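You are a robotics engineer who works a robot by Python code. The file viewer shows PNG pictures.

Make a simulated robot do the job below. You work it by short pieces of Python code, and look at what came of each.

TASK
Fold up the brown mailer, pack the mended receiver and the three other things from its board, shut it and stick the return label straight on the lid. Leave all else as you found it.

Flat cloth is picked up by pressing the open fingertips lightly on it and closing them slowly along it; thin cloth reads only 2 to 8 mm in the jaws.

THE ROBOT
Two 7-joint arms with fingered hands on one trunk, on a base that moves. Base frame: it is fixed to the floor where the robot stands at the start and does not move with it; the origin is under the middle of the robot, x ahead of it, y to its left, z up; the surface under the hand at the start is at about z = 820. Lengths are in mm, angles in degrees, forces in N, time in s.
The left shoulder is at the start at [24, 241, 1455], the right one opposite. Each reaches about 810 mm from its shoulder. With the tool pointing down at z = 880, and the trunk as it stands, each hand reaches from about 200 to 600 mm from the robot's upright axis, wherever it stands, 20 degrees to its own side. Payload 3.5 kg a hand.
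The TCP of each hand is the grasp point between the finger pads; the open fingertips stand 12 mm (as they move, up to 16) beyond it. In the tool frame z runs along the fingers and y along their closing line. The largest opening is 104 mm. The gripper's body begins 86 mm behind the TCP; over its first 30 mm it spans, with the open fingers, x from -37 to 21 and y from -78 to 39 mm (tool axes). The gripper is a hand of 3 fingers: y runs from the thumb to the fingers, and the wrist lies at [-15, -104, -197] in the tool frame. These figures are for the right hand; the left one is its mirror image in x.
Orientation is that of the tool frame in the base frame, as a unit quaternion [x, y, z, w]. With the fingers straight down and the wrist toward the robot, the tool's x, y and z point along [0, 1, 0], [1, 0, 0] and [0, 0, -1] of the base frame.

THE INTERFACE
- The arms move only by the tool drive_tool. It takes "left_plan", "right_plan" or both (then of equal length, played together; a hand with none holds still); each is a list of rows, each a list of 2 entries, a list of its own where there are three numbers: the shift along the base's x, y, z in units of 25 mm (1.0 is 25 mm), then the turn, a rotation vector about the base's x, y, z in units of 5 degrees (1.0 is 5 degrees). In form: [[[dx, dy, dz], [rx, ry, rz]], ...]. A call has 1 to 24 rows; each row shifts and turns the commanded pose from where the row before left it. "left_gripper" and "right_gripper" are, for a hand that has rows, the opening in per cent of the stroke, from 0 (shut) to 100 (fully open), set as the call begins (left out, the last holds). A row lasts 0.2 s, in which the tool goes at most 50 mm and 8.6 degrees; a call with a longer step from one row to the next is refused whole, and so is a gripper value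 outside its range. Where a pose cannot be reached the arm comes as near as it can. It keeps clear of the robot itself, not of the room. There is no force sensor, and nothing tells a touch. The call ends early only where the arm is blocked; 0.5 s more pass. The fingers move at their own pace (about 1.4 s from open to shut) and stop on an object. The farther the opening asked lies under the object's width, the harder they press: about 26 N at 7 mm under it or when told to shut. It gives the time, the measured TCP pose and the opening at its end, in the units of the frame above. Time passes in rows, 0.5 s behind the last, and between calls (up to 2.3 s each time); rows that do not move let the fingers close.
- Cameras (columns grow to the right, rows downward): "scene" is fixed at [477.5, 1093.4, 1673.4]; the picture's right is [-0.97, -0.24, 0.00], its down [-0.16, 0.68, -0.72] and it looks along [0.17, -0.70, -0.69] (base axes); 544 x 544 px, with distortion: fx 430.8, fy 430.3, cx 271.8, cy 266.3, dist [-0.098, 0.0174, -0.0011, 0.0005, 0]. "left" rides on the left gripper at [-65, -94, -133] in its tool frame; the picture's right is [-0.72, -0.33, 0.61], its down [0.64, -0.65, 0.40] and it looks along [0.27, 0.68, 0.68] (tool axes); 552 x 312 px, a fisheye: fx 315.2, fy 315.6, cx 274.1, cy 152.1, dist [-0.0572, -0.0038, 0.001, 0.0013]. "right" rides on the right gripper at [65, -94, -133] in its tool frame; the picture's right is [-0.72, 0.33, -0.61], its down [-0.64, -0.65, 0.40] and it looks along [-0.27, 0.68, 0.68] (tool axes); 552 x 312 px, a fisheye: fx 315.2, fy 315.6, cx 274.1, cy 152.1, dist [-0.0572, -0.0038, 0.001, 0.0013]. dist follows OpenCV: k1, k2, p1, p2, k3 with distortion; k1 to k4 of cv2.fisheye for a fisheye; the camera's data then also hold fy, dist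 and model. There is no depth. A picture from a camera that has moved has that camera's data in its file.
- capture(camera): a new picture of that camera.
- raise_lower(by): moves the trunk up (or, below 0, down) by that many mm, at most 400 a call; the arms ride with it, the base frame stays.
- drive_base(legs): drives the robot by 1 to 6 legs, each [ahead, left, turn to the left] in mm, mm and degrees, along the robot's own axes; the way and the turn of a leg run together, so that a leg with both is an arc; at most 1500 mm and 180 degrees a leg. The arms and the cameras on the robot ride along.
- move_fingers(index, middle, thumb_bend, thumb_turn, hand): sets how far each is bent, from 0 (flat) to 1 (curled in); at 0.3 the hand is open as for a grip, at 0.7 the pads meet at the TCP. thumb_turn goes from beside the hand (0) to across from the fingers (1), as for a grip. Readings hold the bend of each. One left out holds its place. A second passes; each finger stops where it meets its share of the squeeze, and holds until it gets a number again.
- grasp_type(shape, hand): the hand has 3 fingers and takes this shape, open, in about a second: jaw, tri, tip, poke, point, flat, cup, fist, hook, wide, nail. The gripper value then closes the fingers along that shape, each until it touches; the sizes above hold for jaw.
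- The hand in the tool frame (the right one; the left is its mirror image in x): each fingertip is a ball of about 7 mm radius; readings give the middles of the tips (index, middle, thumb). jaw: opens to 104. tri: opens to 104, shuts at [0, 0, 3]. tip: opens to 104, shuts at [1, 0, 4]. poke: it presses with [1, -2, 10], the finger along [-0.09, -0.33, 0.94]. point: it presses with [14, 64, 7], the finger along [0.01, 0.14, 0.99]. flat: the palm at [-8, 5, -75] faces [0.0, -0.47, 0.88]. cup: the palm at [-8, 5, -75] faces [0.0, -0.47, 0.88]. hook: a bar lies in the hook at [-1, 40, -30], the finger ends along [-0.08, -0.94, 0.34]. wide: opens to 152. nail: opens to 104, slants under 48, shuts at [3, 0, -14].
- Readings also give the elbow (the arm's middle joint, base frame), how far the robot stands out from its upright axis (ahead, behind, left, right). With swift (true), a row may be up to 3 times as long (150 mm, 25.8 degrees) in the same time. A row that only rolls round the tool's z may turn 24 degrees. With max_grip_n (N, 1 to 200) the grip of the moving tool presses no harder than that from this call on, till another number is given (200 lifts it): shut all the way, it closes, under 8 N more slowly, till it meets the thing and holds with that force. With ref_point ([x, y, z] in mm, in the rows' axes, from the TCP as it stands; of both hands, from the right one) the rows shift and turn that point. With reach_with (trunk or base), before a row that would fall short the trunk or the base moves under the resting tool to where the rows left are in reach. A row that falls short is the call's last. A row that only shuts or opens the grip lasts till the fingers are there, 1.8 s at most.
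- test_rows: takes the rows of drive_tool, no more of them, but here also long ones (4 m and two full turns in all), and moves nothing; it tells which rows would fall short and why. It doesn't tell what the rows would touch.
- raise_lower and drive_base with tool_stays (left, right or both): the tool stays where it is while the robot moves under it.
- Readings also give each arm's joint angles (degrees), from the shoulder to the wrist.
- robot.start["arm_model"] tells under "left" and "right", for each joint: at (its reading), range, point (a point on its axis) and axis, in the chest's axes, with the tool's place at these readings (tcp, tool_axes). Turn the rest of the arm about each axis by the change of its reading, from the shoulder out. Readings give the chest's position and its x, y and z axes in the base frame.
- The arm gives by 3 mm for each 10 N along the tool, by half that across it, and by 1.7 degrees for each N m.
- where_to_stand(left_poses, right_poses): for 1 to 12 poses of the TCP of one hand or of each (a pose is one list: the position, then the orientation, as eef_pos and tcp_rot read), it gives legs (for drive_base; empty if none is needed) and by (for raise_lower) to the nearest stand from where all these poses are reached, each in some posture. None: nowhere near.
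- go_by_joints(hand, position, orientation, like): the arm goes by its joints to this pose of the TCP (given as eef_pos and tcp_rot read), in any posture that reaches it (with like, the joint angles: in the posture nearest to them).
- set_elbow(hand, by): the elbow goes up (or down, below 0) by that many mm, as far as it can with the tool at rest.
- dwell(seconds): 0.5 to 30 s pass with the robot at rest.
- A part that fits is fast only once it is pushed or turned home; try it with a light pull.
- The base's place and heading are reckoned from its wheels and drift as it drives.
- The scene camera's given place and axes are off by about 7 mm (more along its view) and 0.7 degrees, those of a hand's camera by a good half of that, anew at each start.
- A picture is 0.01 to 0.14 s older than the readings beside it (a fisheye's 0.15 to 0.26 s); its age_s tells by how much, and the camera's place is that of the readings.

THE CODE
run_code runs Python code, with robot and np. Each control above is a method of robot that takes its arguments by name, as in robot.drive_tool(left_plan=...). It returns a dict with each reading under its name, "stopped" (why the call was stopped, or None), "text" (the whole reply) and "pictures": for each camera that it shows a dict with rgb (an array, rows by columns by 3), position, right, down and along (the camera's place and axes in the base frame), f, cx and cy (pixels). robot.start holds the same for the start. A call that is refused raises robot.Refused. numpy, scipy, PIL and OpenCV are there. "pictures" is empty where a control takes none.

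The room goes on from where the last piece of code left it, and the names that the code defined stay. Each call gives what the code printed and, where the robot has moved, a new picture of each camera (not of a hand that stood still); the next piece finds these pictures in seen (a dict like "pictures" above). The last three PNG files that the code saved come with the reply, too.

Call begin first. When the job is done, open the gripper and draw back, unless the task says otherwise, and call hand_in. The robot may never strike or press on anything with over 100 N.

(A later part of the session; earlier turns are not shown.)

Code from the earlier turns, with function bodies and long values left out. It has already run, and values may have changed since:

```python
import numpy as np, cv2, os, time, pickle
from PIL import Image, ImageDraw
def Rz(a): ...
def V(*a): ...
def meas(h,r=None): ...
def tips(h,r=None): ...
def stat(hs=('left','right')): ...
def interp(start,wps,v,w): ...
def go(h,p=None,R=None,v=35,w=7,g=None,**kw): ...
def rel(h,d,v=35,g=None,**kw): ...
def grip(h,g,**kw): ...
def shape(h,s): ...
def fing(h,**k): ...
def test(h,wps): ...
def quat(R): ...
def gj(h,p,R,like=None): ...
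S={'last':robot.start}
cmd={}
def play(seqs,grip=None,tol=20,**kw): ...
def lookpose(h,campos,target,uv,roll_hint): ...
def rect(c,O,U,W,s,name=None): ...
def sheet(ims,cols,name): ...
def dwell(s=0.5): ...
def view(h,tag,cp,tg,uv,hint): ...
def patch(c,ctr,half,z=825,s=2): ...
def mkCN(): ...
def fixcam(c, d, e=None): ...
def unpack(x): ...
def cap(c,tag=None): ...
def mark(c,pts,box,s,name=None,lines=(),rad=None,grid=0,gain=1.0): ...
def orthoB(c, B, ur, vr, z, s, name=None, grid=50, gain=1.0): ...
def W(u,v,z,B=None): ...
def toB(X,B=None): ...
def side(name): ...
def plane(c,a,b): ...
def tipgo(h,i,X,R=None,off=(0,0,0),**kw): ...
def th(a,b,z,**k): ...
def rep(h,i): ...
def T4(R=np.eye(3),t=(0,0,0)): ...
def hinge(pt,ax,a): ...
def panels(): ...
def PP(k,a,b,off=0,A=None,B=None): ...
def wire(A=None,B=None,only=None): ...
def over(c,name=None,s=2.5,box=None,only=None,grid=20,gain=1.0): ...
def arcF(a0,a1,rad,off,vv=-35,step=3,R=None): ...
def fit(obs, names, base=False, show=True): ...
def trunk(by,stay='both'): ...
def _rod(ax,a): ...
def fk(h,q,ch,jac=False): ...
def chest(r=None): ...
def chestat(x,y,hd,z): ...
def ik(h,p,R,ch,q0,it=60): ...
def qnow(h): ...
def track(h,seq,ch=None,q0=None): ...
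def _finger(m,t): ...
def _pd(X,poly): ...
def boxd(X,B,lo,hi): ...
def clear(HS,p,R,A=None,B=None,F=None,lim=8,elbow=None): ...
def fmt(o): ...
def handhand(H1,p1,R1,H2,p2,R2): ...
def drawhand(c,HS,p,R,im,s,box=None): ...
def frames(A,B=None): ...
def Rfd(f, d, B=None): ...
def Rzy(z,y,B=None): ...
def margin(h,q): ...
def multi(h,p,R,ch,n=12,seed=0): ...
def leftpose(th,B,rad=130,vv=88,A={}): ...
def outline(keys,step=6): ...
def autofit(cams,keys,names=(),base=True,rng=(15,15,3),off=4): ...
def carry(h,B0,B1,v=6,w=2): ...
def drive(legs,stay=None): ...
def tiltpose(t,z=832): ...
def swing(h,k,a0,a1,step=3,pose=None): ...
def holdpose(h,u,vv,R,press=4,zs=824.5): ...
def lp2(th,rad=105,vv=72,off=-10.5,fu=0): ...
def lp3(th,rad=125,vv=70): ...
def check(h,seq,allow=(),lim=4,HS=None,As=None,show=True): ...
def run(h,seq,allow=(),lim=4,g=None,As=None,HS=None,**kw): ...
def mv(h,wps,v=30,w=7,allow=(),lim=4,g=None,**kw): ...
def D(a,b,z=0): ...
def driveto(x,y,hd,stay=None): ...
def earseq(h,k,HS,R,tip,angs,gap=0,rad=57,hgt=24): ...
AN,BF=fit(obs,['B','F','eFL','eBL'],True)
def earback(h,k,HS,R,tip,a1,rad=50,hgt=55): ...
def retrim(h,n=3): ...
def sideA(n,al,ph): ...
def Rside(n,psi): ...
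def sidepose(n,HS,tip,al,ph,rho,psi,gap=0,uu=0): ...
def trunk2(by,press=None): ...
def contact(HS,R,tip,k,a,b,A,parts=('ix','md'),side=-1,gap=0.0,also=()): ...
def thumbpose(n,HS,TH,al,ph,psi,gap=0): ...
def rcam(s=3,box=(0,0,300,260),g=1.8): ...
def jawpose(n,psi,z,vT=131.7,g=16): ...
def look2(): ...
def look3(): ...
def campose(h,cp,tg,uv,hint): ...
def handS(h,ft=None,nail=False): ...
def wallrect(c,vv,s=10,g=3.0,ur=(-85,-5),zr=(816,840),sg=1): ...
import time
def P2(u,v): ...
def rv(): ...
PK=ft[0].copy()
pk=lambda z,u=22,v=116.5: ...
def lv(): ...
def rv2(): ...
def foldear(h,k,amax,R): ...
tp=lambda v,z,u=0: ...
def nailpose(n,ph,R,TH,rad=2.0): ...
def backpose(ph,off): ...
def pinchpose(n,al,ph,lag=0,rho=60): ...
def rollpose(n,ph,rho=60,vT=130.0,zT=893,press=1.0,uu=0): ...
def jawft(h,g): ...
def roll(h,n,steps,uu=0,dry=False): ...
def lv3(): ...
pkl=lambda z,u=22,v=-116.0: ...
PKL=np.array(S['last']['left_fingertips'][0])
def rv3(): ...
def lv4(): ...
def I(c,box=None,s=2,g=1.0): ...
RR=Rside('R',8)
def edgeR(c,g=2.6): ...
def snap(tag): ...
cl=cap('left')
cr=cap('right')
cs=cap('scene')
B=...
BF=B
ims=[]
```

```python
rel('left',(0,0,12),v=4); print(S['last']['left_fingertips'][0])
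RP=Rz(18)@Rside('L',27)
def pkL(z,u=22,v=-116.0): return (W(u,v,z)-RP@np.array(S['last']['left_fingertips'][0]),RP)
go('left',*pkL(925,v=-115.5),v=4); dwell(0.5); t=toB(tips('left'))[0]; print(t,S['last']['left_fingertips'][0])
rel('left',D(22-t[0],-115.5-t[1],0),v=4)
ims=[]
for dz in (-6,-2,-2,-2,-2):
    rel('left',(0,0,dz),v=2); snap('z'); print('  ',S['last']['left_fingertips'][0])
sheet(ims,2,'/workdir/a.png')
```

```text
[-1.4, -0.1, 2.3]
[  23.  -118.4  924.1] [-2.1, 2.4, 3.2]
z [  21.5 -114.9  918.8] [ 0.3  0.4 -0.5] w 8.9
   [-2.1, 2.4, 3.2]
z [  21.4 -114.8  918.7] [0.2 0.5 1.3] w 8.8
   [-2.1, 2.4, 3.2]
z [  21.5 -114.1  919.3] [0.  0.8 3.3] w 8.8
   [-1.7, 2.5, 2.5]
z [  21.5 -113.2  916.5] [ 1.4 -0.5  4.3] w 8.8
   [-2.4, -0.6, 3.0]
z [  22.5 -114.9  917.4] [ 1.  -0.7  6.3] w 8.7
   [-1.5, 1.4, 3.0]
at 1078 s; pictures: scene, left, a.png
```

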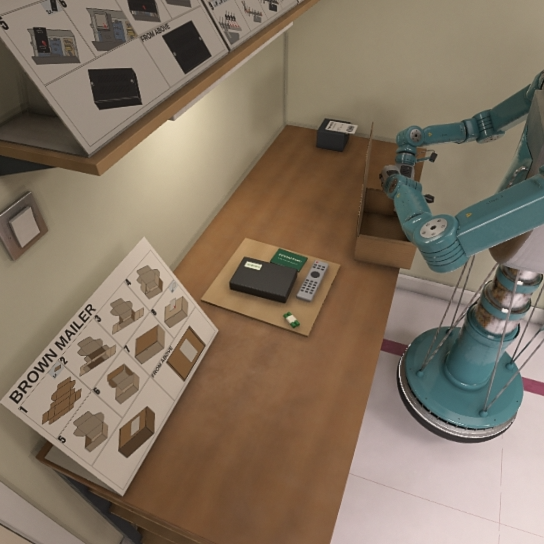

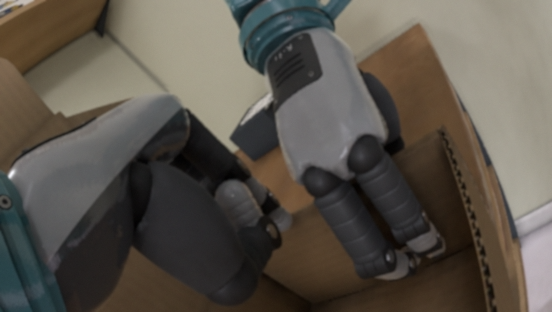

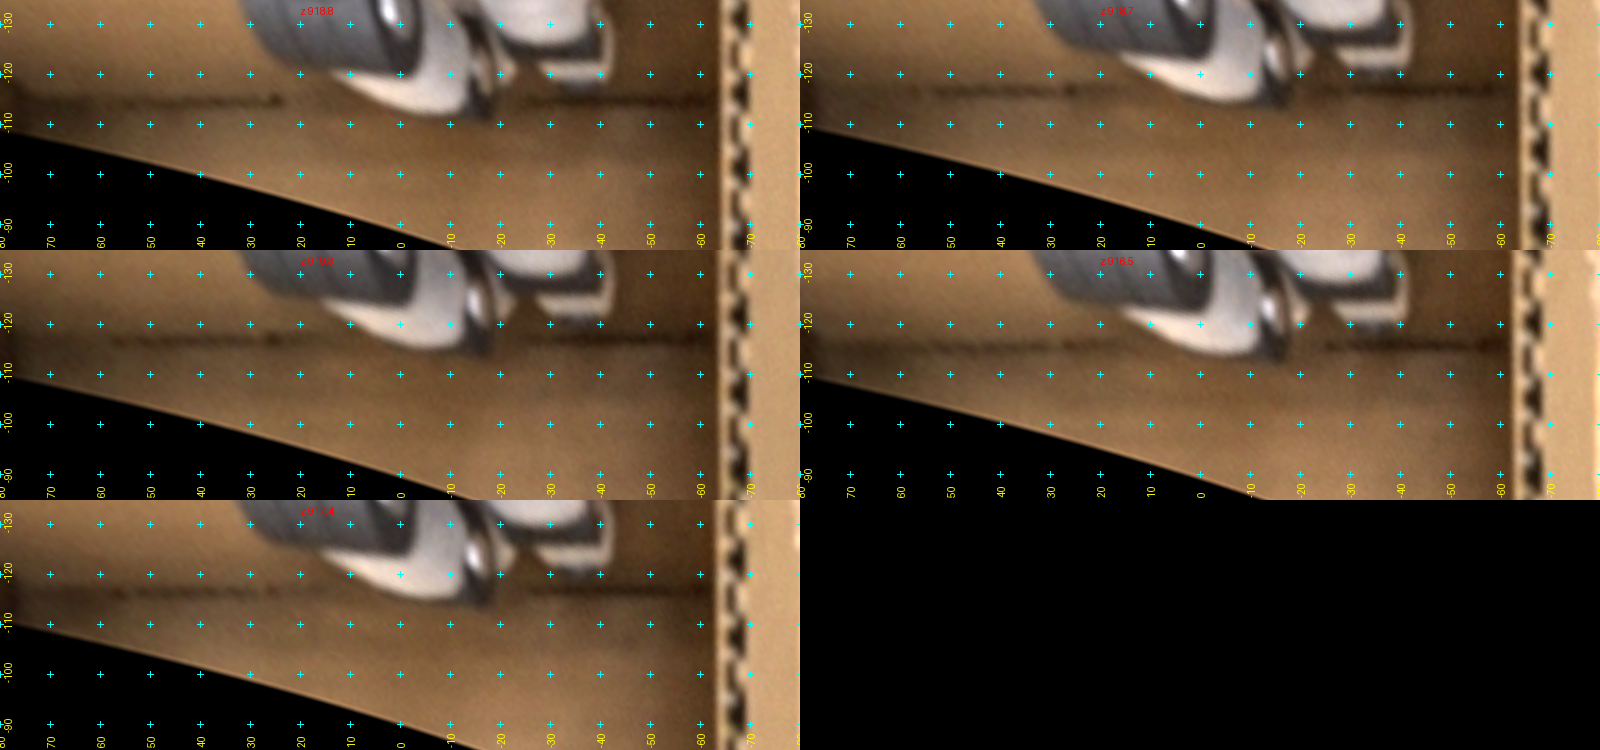

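```python
ims=[]
rel('left',(0,0,-2),v=2); grip('right',24); snap('g24')
t0=time.time()
for i in range(10):
    dwell(30)
    if i%3==0: snap('t%d'%(30*i+30))
print(time.time()-t0); stat()
sheet(ims,2,'/workdir/a.png')
```

```text
g24 [  21.9 -114.3  917.5] [ 0.9 -1.5  9.1] w 24.1
t30 [  23.  -117.5  915. ] [ 0.8 -1.1  6. ] w 24.1
t120 [  23.1 -117.7  915. ] [ 0.9 -1.3  6. ] w 24.1
t210 [  22.7 -119.5  916.2] [ 0.5 -3.1  7.2] w 24.1
t300 [  22.6 -119.6  916.1] [ 0.4 -3.2  7.1] w 24.1
388.9022512435913
left p [409.4 -60.8 918.2] err [ 0.4 -3.2  7.1] a 0.9 w 0.1 poke q [57, 24, -87, 95, 34, -18, 23] elb [299, 384, 1104]
right p [350.1 -68.1 852.7] err [ 0.5 -0.6  1. ] a 0.4 w 24.1 jaw q [29, 34, -43, 95, -100, 68, 117] elb [108, -326, 1046]
at 1381 s; pictures: scene, right, a.png
```

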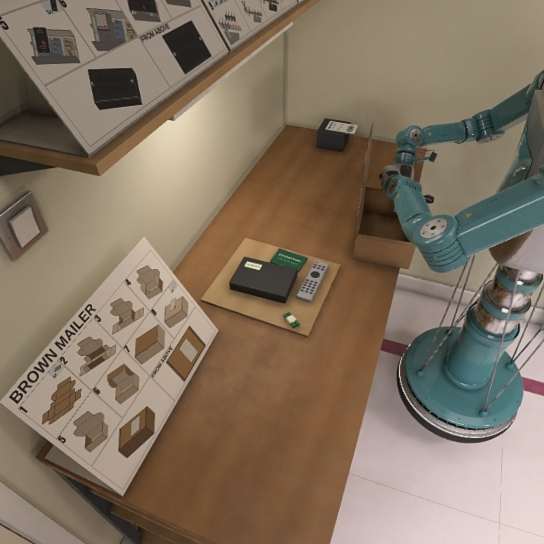

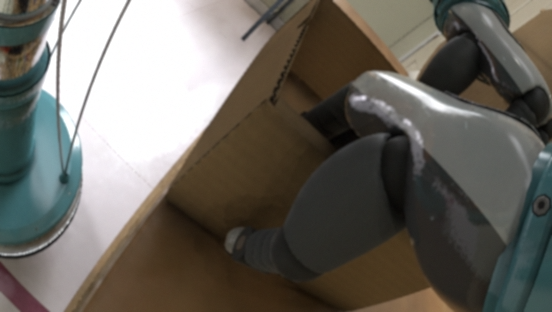

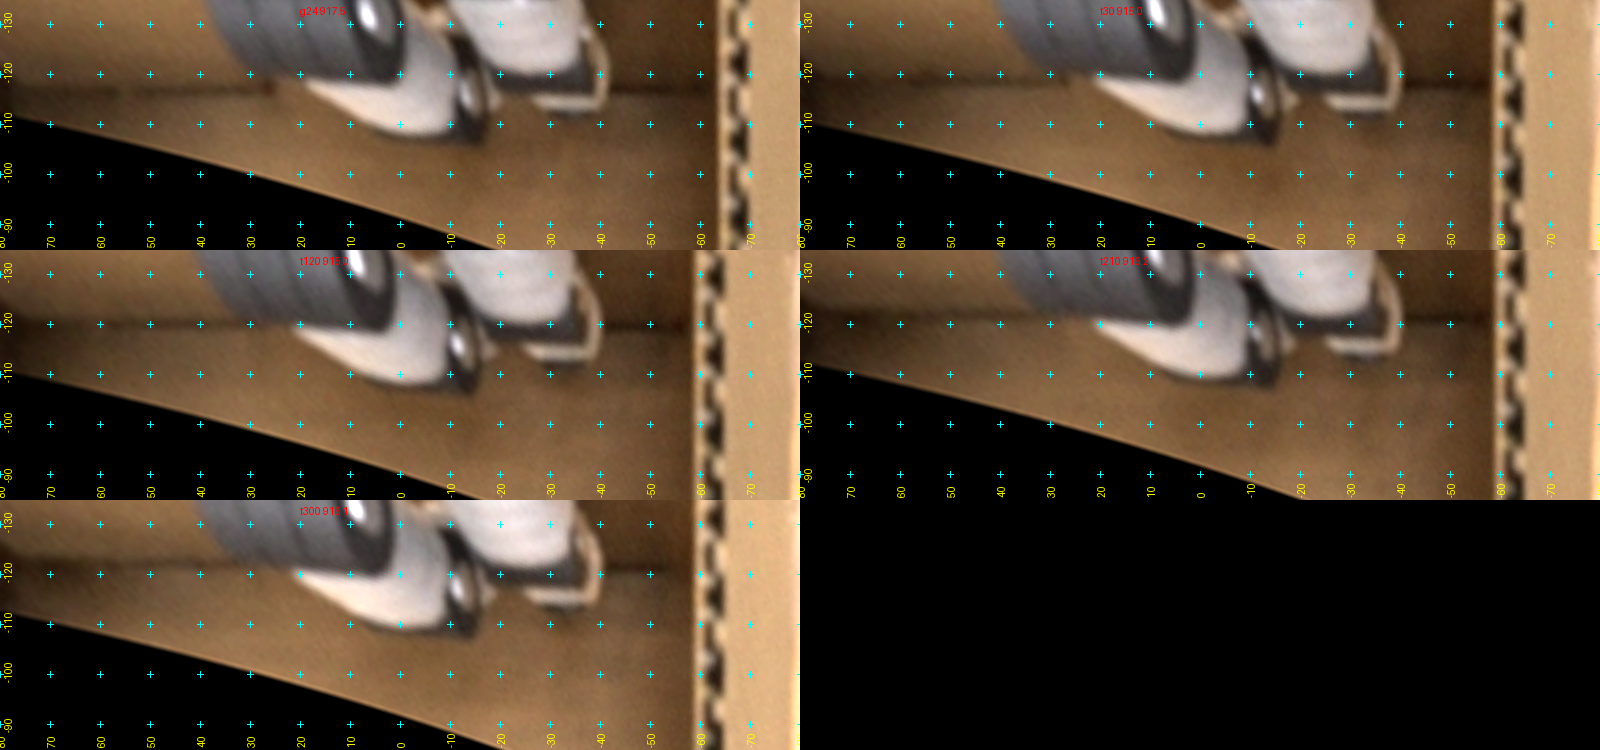

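```python
ims=[]
grip('right',34); snap('g34')
rel('left',(0,-2.5,6),v=2); snap('up6')
rel('left',(0,0,5),v=2); snap('up11')
for t in (5,15,30):
    dwell(t); snap('t%d'%t)
sheet(ims,2,'/workdir/a.png')
```

```text
g34 [  22.6 -119.6  916.1] [ 0.4 -3.2  7.1] w 34.2
up6 [  22.3 -117.7  915.5] [1.1 0.2 0.9] w 34.2
up11 [  22.1 -115.4  918.3] [ 1.3  0.5 -0.9] w 34.2
t5 [  22.4 -115.5  919.4] [ 1.2  0.5 -1.1] w 34.2
t15 [  22.4 -115.5  919.4] [ 1.2  0.5 -1.1] w 34.2
t30 [  22.4 -115.5  919.4] [ 1.2  0.5 -1.1] w 34.2
at 1434 s; pictures: scene, right, left, a.png
```

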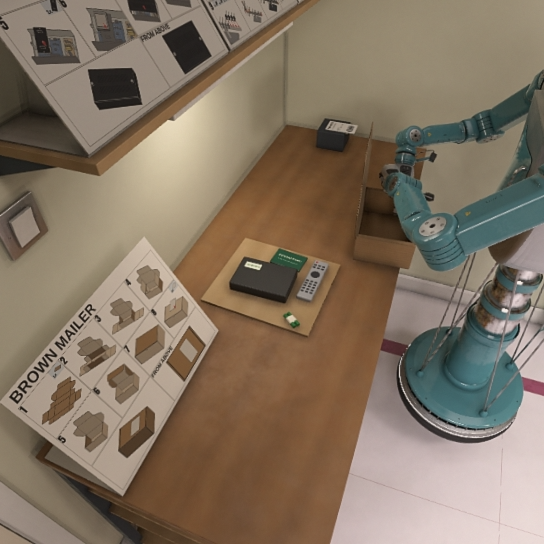

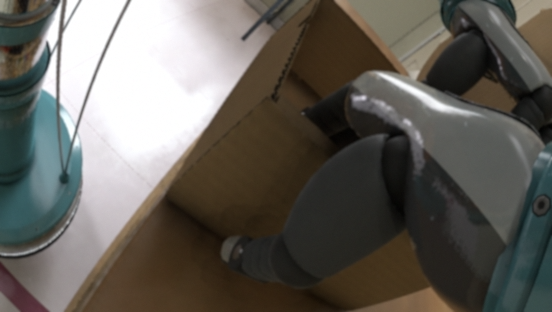

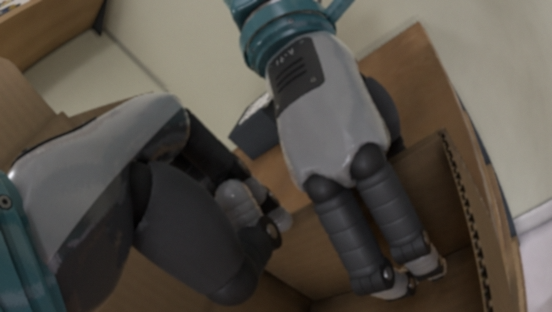

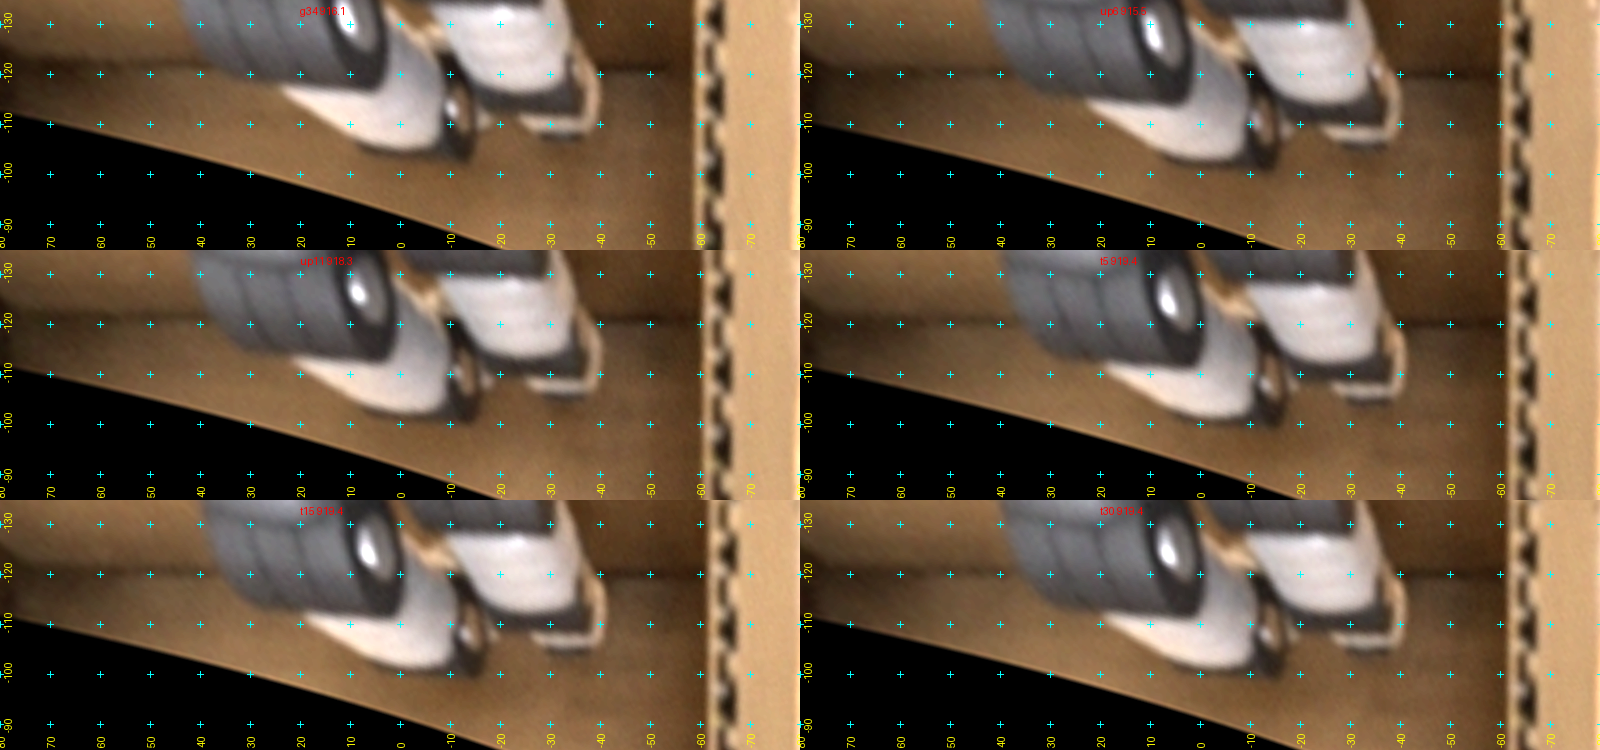

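```python
rel('left',(0,0,15),v=5); dwell(10)
p,R=cmd['left']
mv('left',[(p+V(0,0,45),R),(p+V(0,0,55)+D(-40,110),R)],v=25,allow=('sR','iR','oR'))
p,R=cmd['right']
mv('right',[(p+V(0,0,110),R)],v=15,allow=('sR','iR','oR','F','eFR'))
dwell(10)
cs=cap('scene'); cl=cap('left'); cr=cap('right')
over(cl,'/workdir/a.png',4,box=(260,110,520,312),gain=1.9); over(cr,'/workdir/b.png',3,box=(80,20,400,312),gain=1.6); over(cs,'/workdir/c.png',6,box=(330,110,440,290),gain=1.5)
```

```text
left ik 0 margin 20 hands (24, 'ix3', 'palm') | 
right ik 0 margin 35 hands (61, 'md1', 'ix2') | md3/iR:9 ix3/iR:11 md3/sR:12
at 1459 s; pictures: scene, right, left, a.png, b.png, c.png
```

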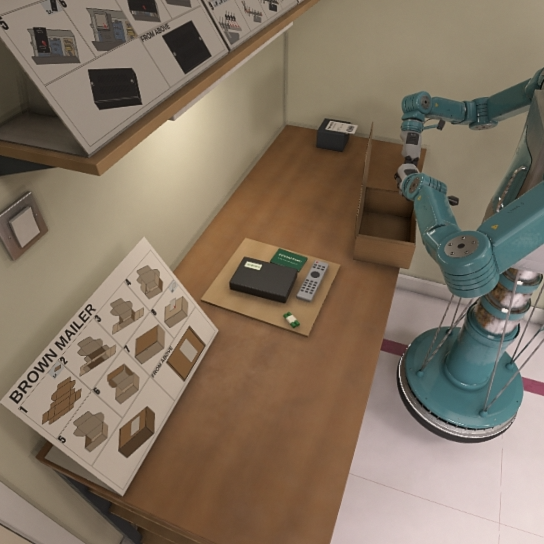

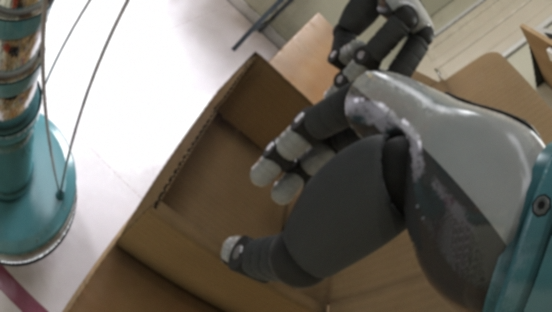

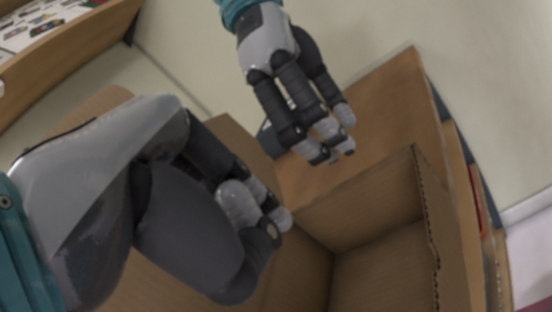

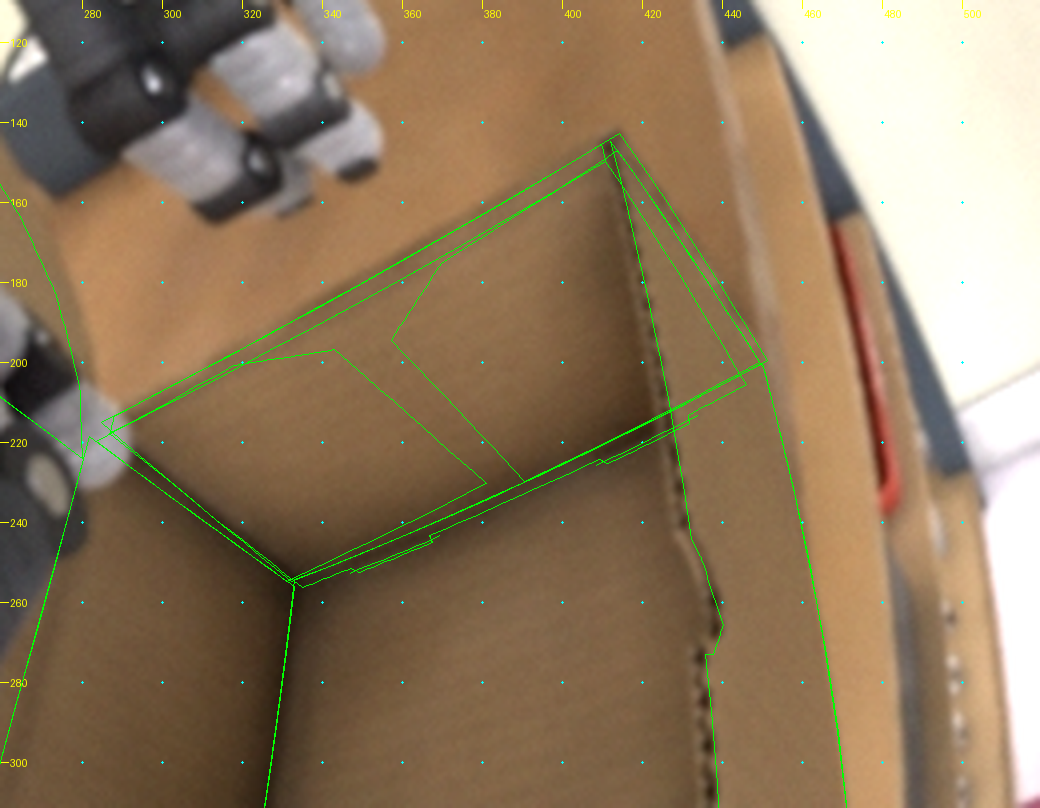

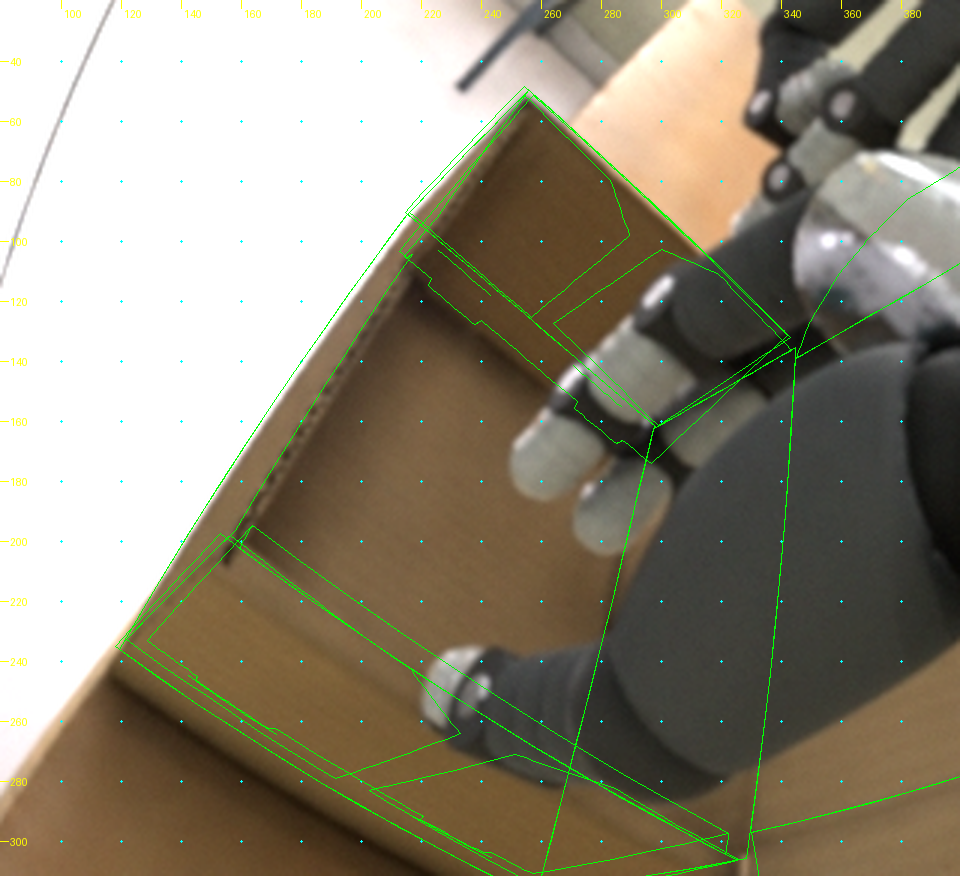

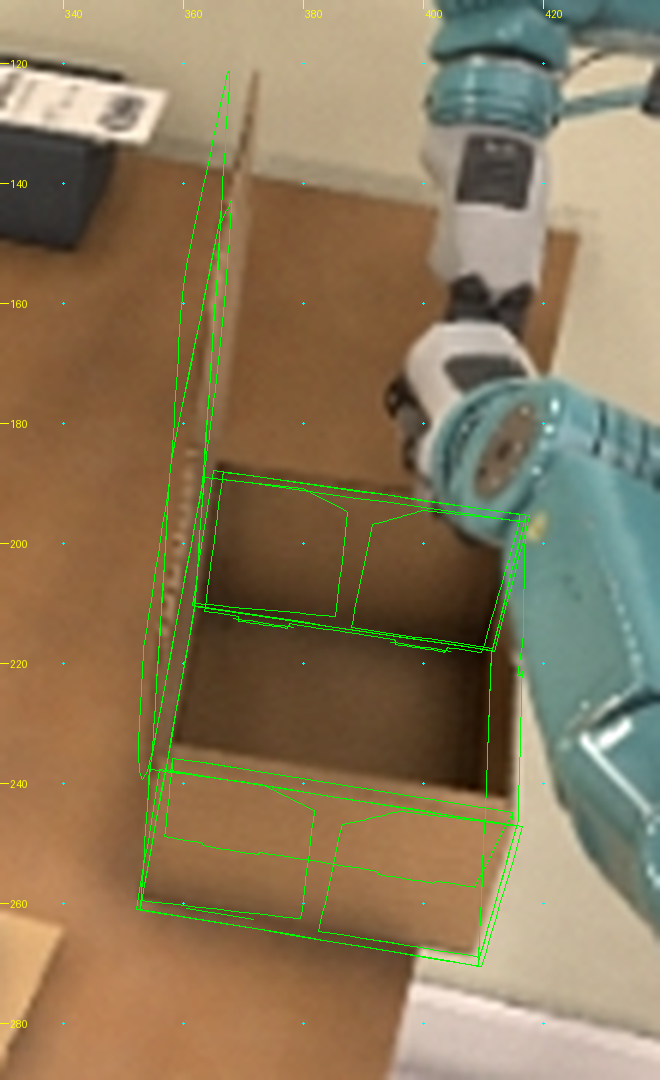

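```python
A,B=fit([(cr,(116,243),'base',-81,-123.5),(cr,(155,207),'F',-168,-121),(cr,(255,52),'F',-168,121),(cl,(411,145),'F',-168,-121),(cs,(353.8,258.8),'base',81,123.5),(cs,(408,268.3),'base',-81,123.5),(cl,(333,254),'base',77,-116),(cs,(365,186.5),'B',166.5,-121)],[],True)
BF=B; AN['B']=88.5
RL=Rside('L',8)
mv('right',[(W(-50,-190,1020),RR)],v=30)
mv('left',[(W(-36,130,1010),RL)],v=30)
shape('left','jaw'); grip('left',70,max_grip_n=25); shape('right','poke'); grip('right',0,max_grip_n=200)
print(S['last']['right_fingertips'],PK)
RPR=Rz(-18)@Rside('R',27)
def pkR(z,u=22,v=116.0): return (W(u,v,z)-RPR@PK,RPR)
print(check('left',interp(cmd['left'],[(W(-36,113,960),RL),(W(-36,113,850),RL)],15,7)))
print(check('right',interp(cmd['right'],[pkR(990,0,0),pkR(960,22,100),pkR(925)],15,7)))
print(test('right',[pkR(990,0,0),pkR(960,22,100),pkR(925)]))
```

```text
{} [390.3  46.9  -0.9] res [0.5 0.9 0.6 3.9 1.8 1.4 0.9 1.9]
right ik 0 margin 31 hands (77, 'md1', 'md1') | 
left ik 0 margin 19 hands (153, 'md1', 'md1') | 
[[1.9, 1.8, 2.4], [-9.0, -4.1, -46.6], [6.1, -3.6, -40.7]] [2.3 2.7 3.6]
left ik 0 margin 21 hands (217, 'md1', 'md1') | ix3/iL:8 md3/iL:8
True
right ik 0 margin 26 hands (7, 'palm', 'md2') | ix3/sL:3 ix3/iL:3 ix3/oL:9
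False
every row is in reach
right fingertips at the last pose, as now bent (base frame): [[415.0, 160.0, 925.0], [417.0, 131.0, 967.0], [404.0, 140.0, 962.0]]
at 1466 s; pictures: scene, right, left
```

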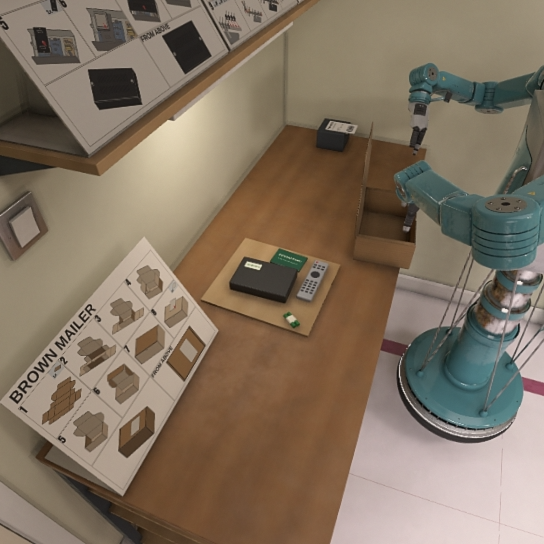

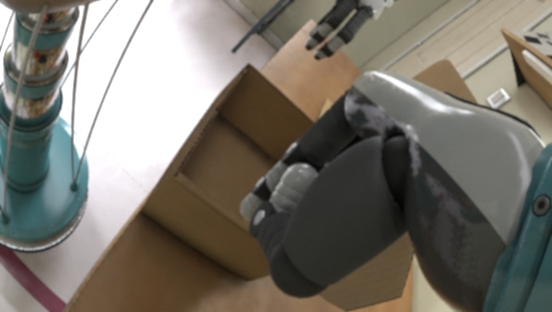

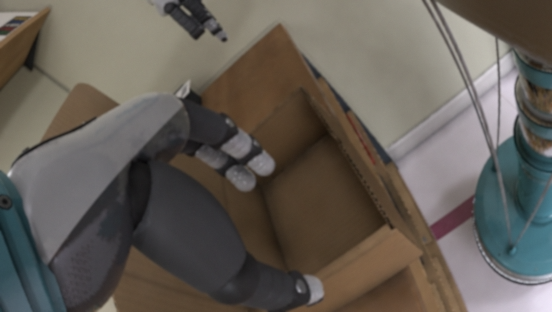

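```python
mv('left',[(W(-36,113,960),RL),(W(-36,113,851),RL)],v=15)
retrim('left')
mv('right',[pkR(990,0,0),pkR(960,22,100),pkR(932,22,115)],v=25,allow=('sL','iL','oL'))
stat(); print(toB(tips('left')),toB(tips('right'))[0])
def snapL(tag):
    c=cap('right'); t=toB(meas('right')[0]+meas('right')[1]@PK); print(tag,t,meas('right')[0]-cmd['right'][0],'w',S['last']['left_grip_width'],S['last']['right_fingertips'][0])
    im=orthoB(c,BF,(-80,80),(75,135),824,5,None,grid=10,gain=2.6).rotate(-90,expand=True); ImageDraw.Draw(im).text((300,5),'%s %.1f'%(tag,t[2]),fill=(255,0,0)); ims.append(im); return c
ims=[]; cr=snapL('0'); sheet(ims,1,'/workdir/a.png'); over(cr,'/workdir/b.png',3,box=(0,80,352,312),gain=2)
```

```text
left ik 0 margin 21 hands (217, 'md1', 'md1') | ix3/iL:9 md3/iL:9
trim [ 0.4  0.5 -0.7]
right ik 0 margin 26 hands (17, 'th2', 'palm') | ix3/sL:10 ix3/iL:10
left p [356.7 160.2 854.3] err [ 0.2 -0.7  0. ] a 0.4 w 74.2 jaw q [76, 49, -114, 106, 104, -18, -51] elb [287, 504, 1193]
right p [415.8 156.7 934.3] err [ 0.9 -0.3  0.3] a 0.4 w 0.0 poke q [33, 8, -48, 91, -118, 49, 141] elb [158, -198, 1020]
[[-41.6  70.3 856.4]
 [-24.4  70.2 856.2]
 [-35.3 155.9 845.3]] [ 22.8 113.3 933. ]
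0 [ 22.8 114.7 932.3] [ 0.9 -0.3  0.3] w 74.2 [1.9, 1.8, 2.4]
at 1475 s; pictures: scene, right, left, a.png, b.png
```

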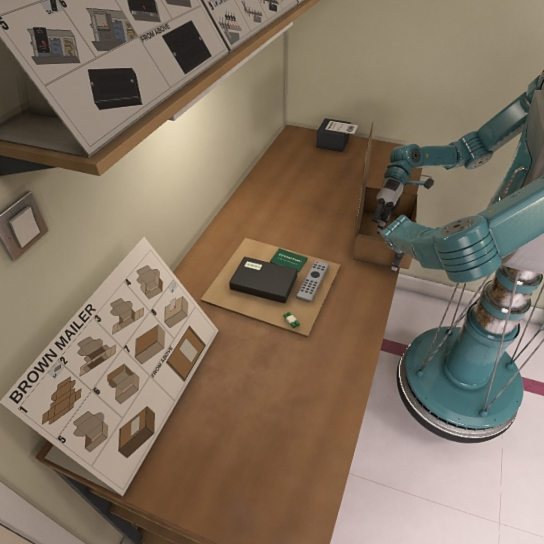

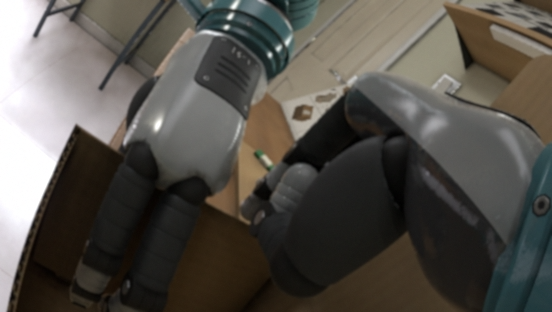

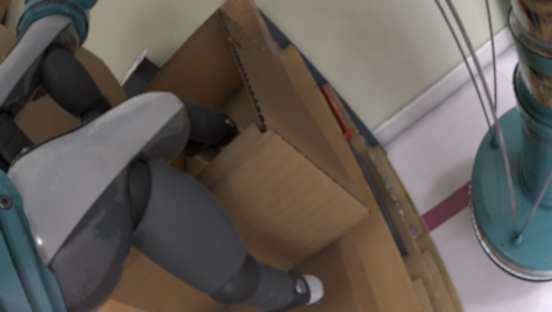

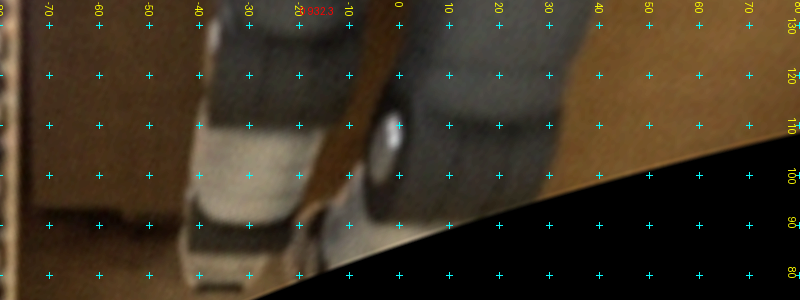

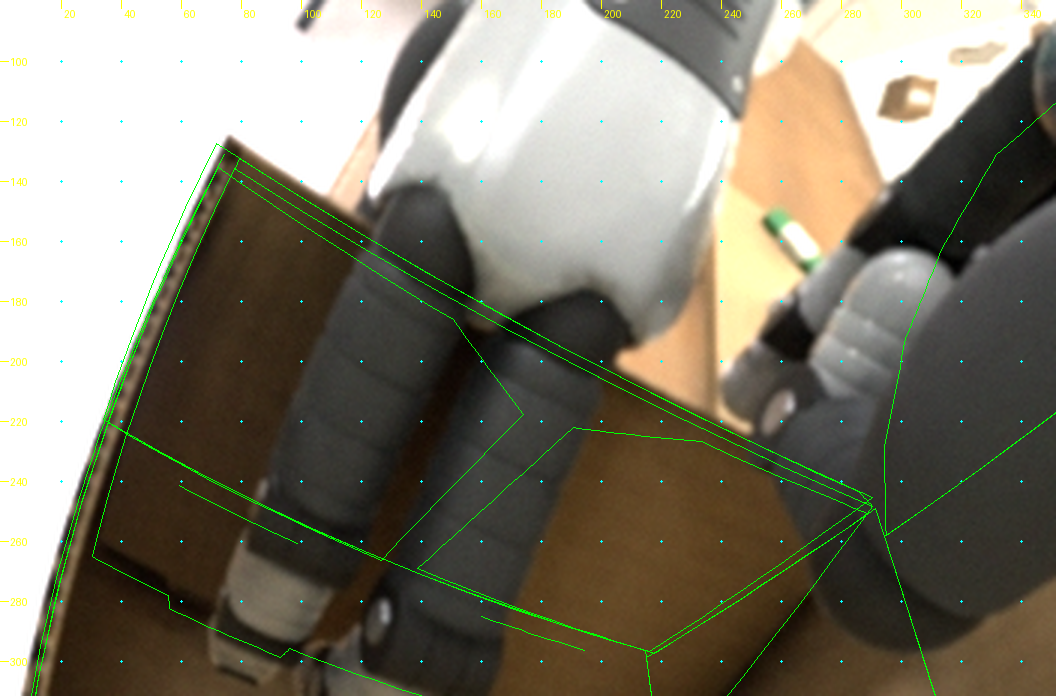

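```python
ims=[]
go('left',cmd['left'][0]+D(0,6.5),v=3,g=45); grip('left',24,max_grip_n=12); snapL('g24')
go('right',*pkR(923,22,115.5),v=4)
grip('left',13,max_grip_n=12); snapL('g13')
grip('left',8,max_grip_n=14); snapL('g8')
for z in (918,916,914,912):
    go('right',*pkR(z,22,115.5),v=2); snapL('z%d'%z)
sheet(ims,2,'/workdir/a.png'); print(toB(tips('left')))
```

```text
g24 [ 22.9 114.7 932.6] [ 1.  -0.3  0.6] w 21.4 [1.9, 1.8, 2.4]
g13 [ 23.2 115.  923. ] [ 1.2 -0.5  0. ] w 16.2 [1.9, 1.8, 2.4]
g8 [ 23.2 115.  922.9] [ 1.2 -0.5 -0.1] w 12.5 [1.9, 1.8, 2.4]
z918 [ 23.  114.4 919. ] [ 1.  -1.1  1. ] w 11.9 [2.2, -1.0, 2.5]
z916 [ 21.  115.  918.2] [-1.  -0.5  2.2] w 10.8 [1.6, 0.0, 3.7]
z914 [ 21.7 115.3 918.7] [-0.3 -0.2  4.7] w 11.5 [1.6, 1.2, 3.4]
z912 [ 21.7 115.1 918.4] [-0.3 -0.4  6.4] w 10.2 [1.6, 1.2, 3.4]
[[-42.2 109.3 852.5]
 [-25.3 109.7 852.7]
 [-36.  129.1 850.8]]
at 1483 s; pictures: scene, right, left, a.png
```

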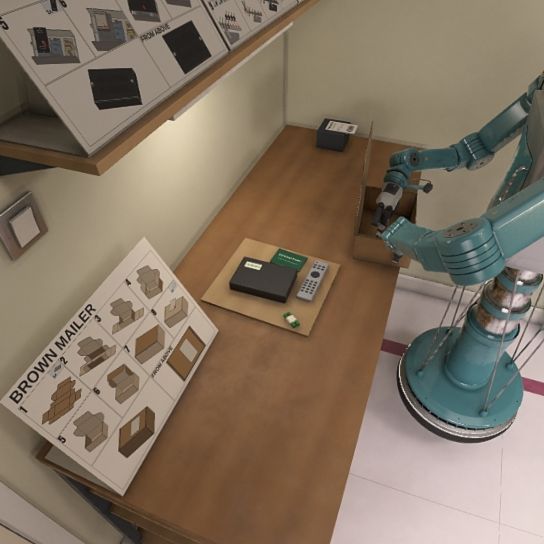

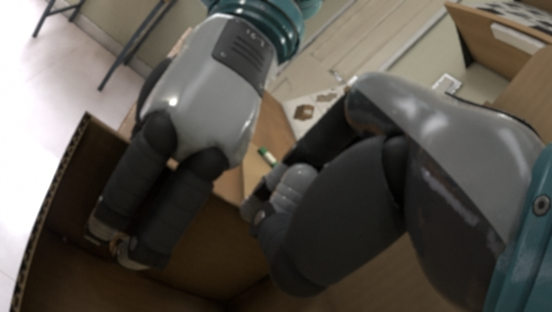

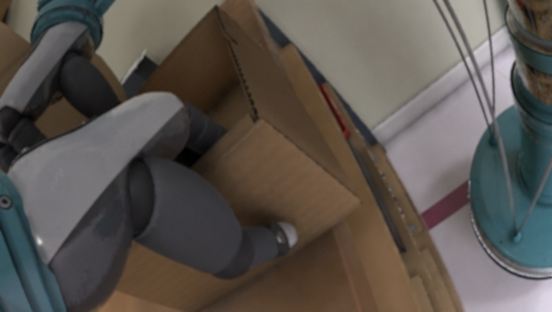

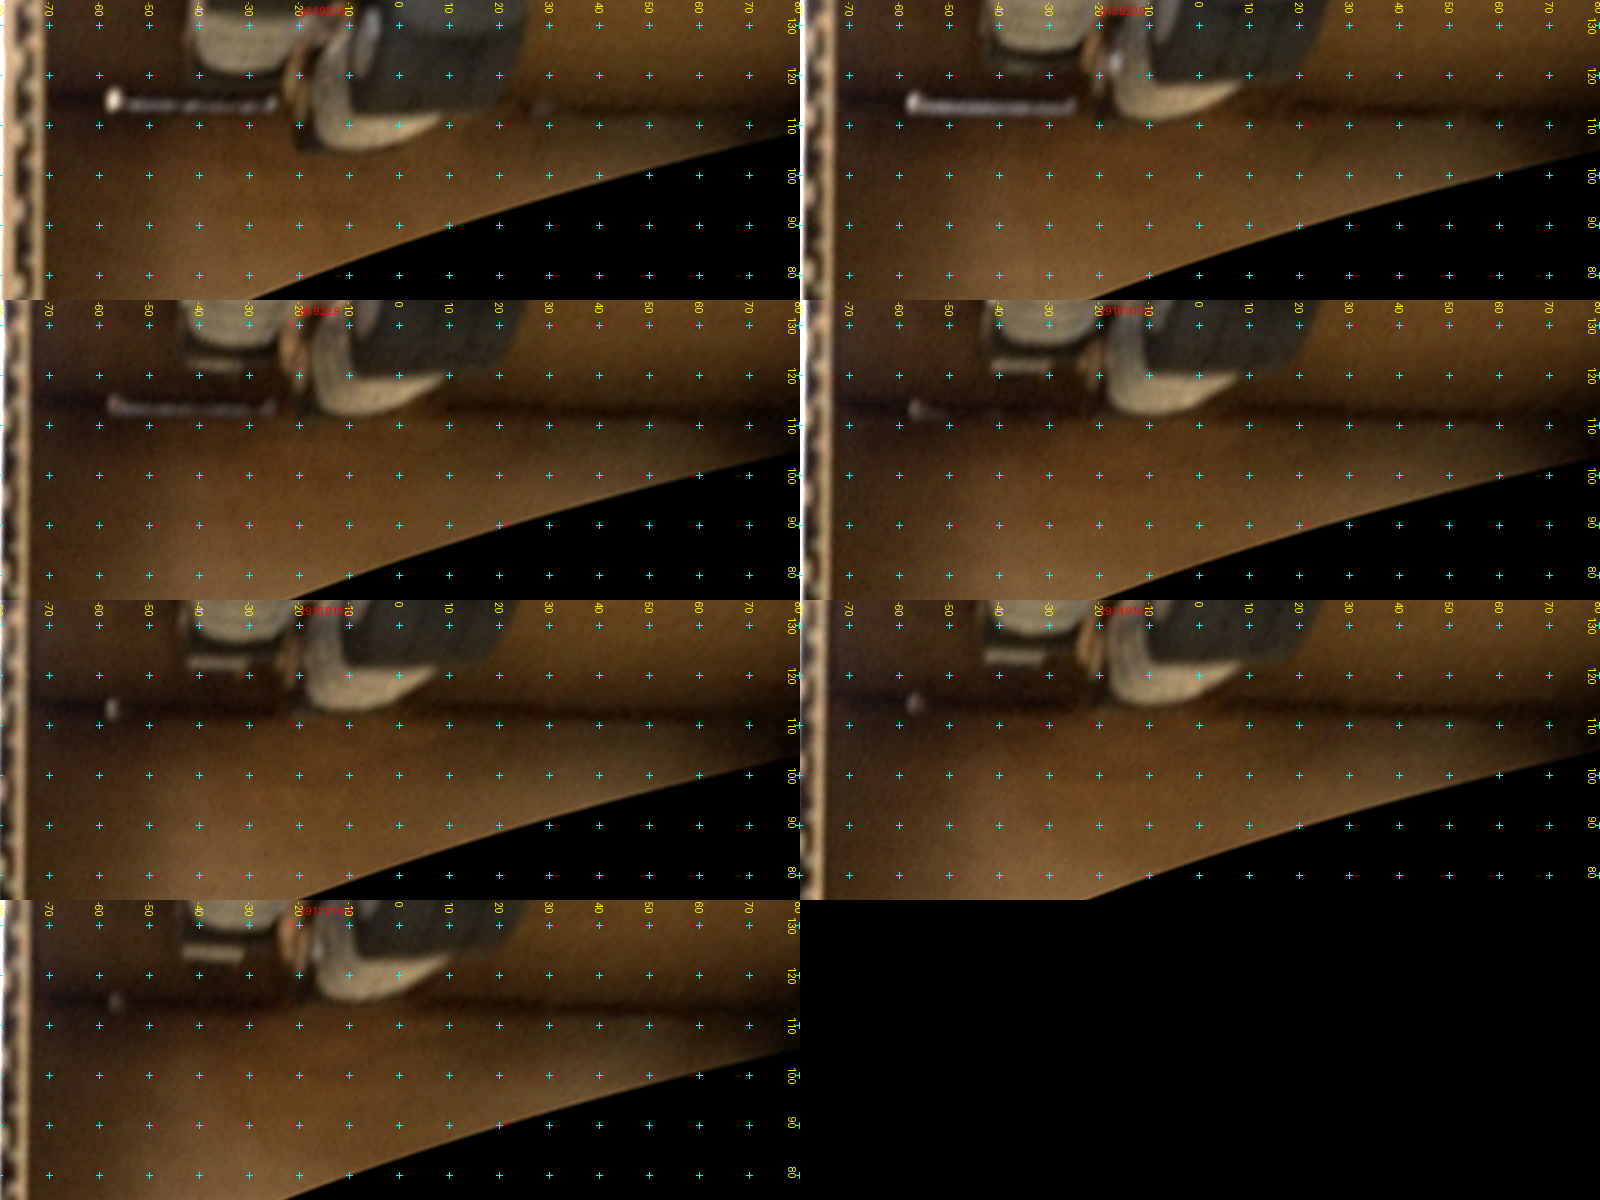

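```python
ims=[]
go('right',*pkR(910,22,115.2),v=2); snapL('z910')
grip('left',30); snapL('g30')
go('right',*pkR(908.5,22,115),v=2); snapL('z908.5')
for t in (3,10,20,30):
    dwell(t); snapL('t%d'%t)
sheet(ims,2,'/workdir/a.png')
```

```text
z910 [ 22.  115.3 916.6] [0.  0.1 6.6] w 10.3 [1.6, 1.2, 3.4]
g30 [ 22.6 115.6 916.8] [0.6 0.3 6.8] w 27.4 [3.0, -0.9, 2.7]
z908.5 [ 22.9 115.7 916.9] [1.  0.6 8.3] w 27.4 [2.3, -0.7, 2.6]
t3 [ 21.1 115.9 915.5] [-0.8  0.9  7. ] w 27.4 [1.9, 3.2, 4.2]
t10 [ 22.2 115.6 916.4] [0.3 0.6 7.9] w 27.4 [1.9, 3.2, 4.2]
t20 [ 23.8 114.6 916. ] [ 1.9 -0.5  7.5] w 27.4 [1.9, 3.2, 4.2]
t30 [ 23.7 114.6 915.9] [ 1.8 -0.5  7.4] w 27.4 [2.5, 4.2, 3.6]
at 1550 s; pictures: scene, left, a.png
```

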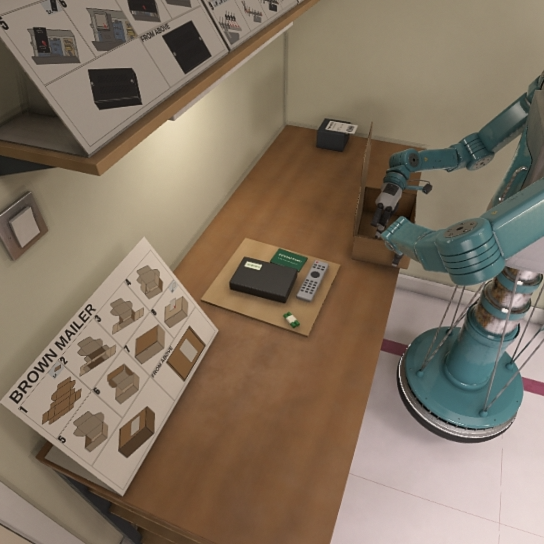

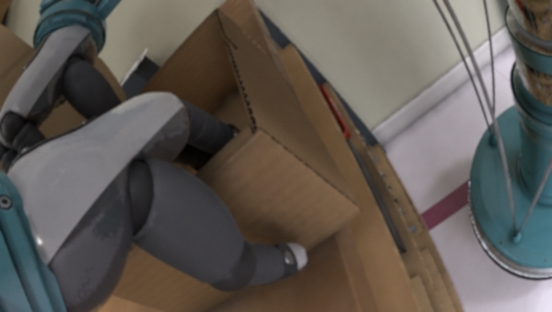

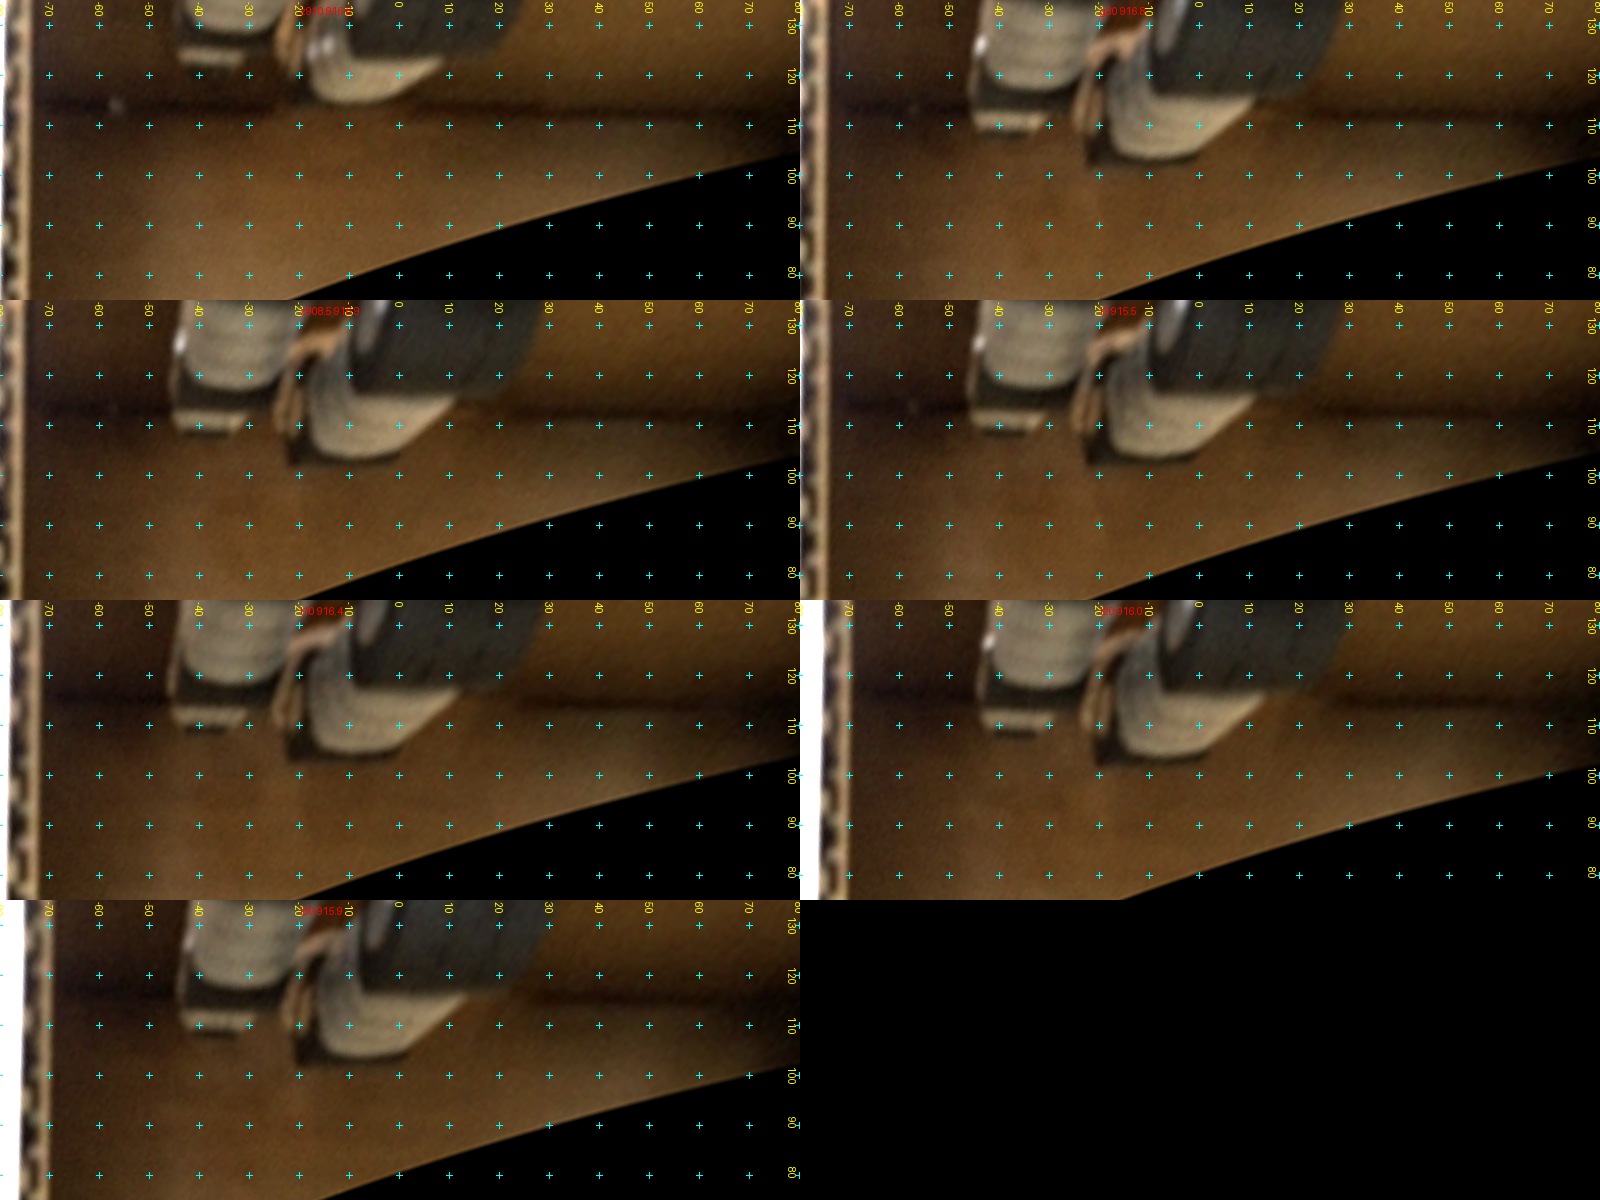

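```python
ims=[]
for i in range(8):
    dwell(30)
    if i%2==1: snapL('t%d'%(90+30*i))
sheet(ims,2,'/workdir/a.png')
```

```text
t120 [ 23.8 114.8 915.9] [ 1.9 -0.3  7.4] w 27.4 [2.9, 2.9, 4.2]
t180 [ 23.9 115.  915.9] [ 2.  -0.1  7.4] w 27.4 [2.9, 2.9, 4.2]
t240 [ 23.  115.4 916.1] [1.1 0.3 7.6] w 27.4 [2.9, 2.9, 4.2]
t300 [ 22.9 115.5 916.1] [1.  0.4 7.6] w 27.4 [2.9, 2.9, 4.2]
at 1790 s; pictures: scene, a.png
```

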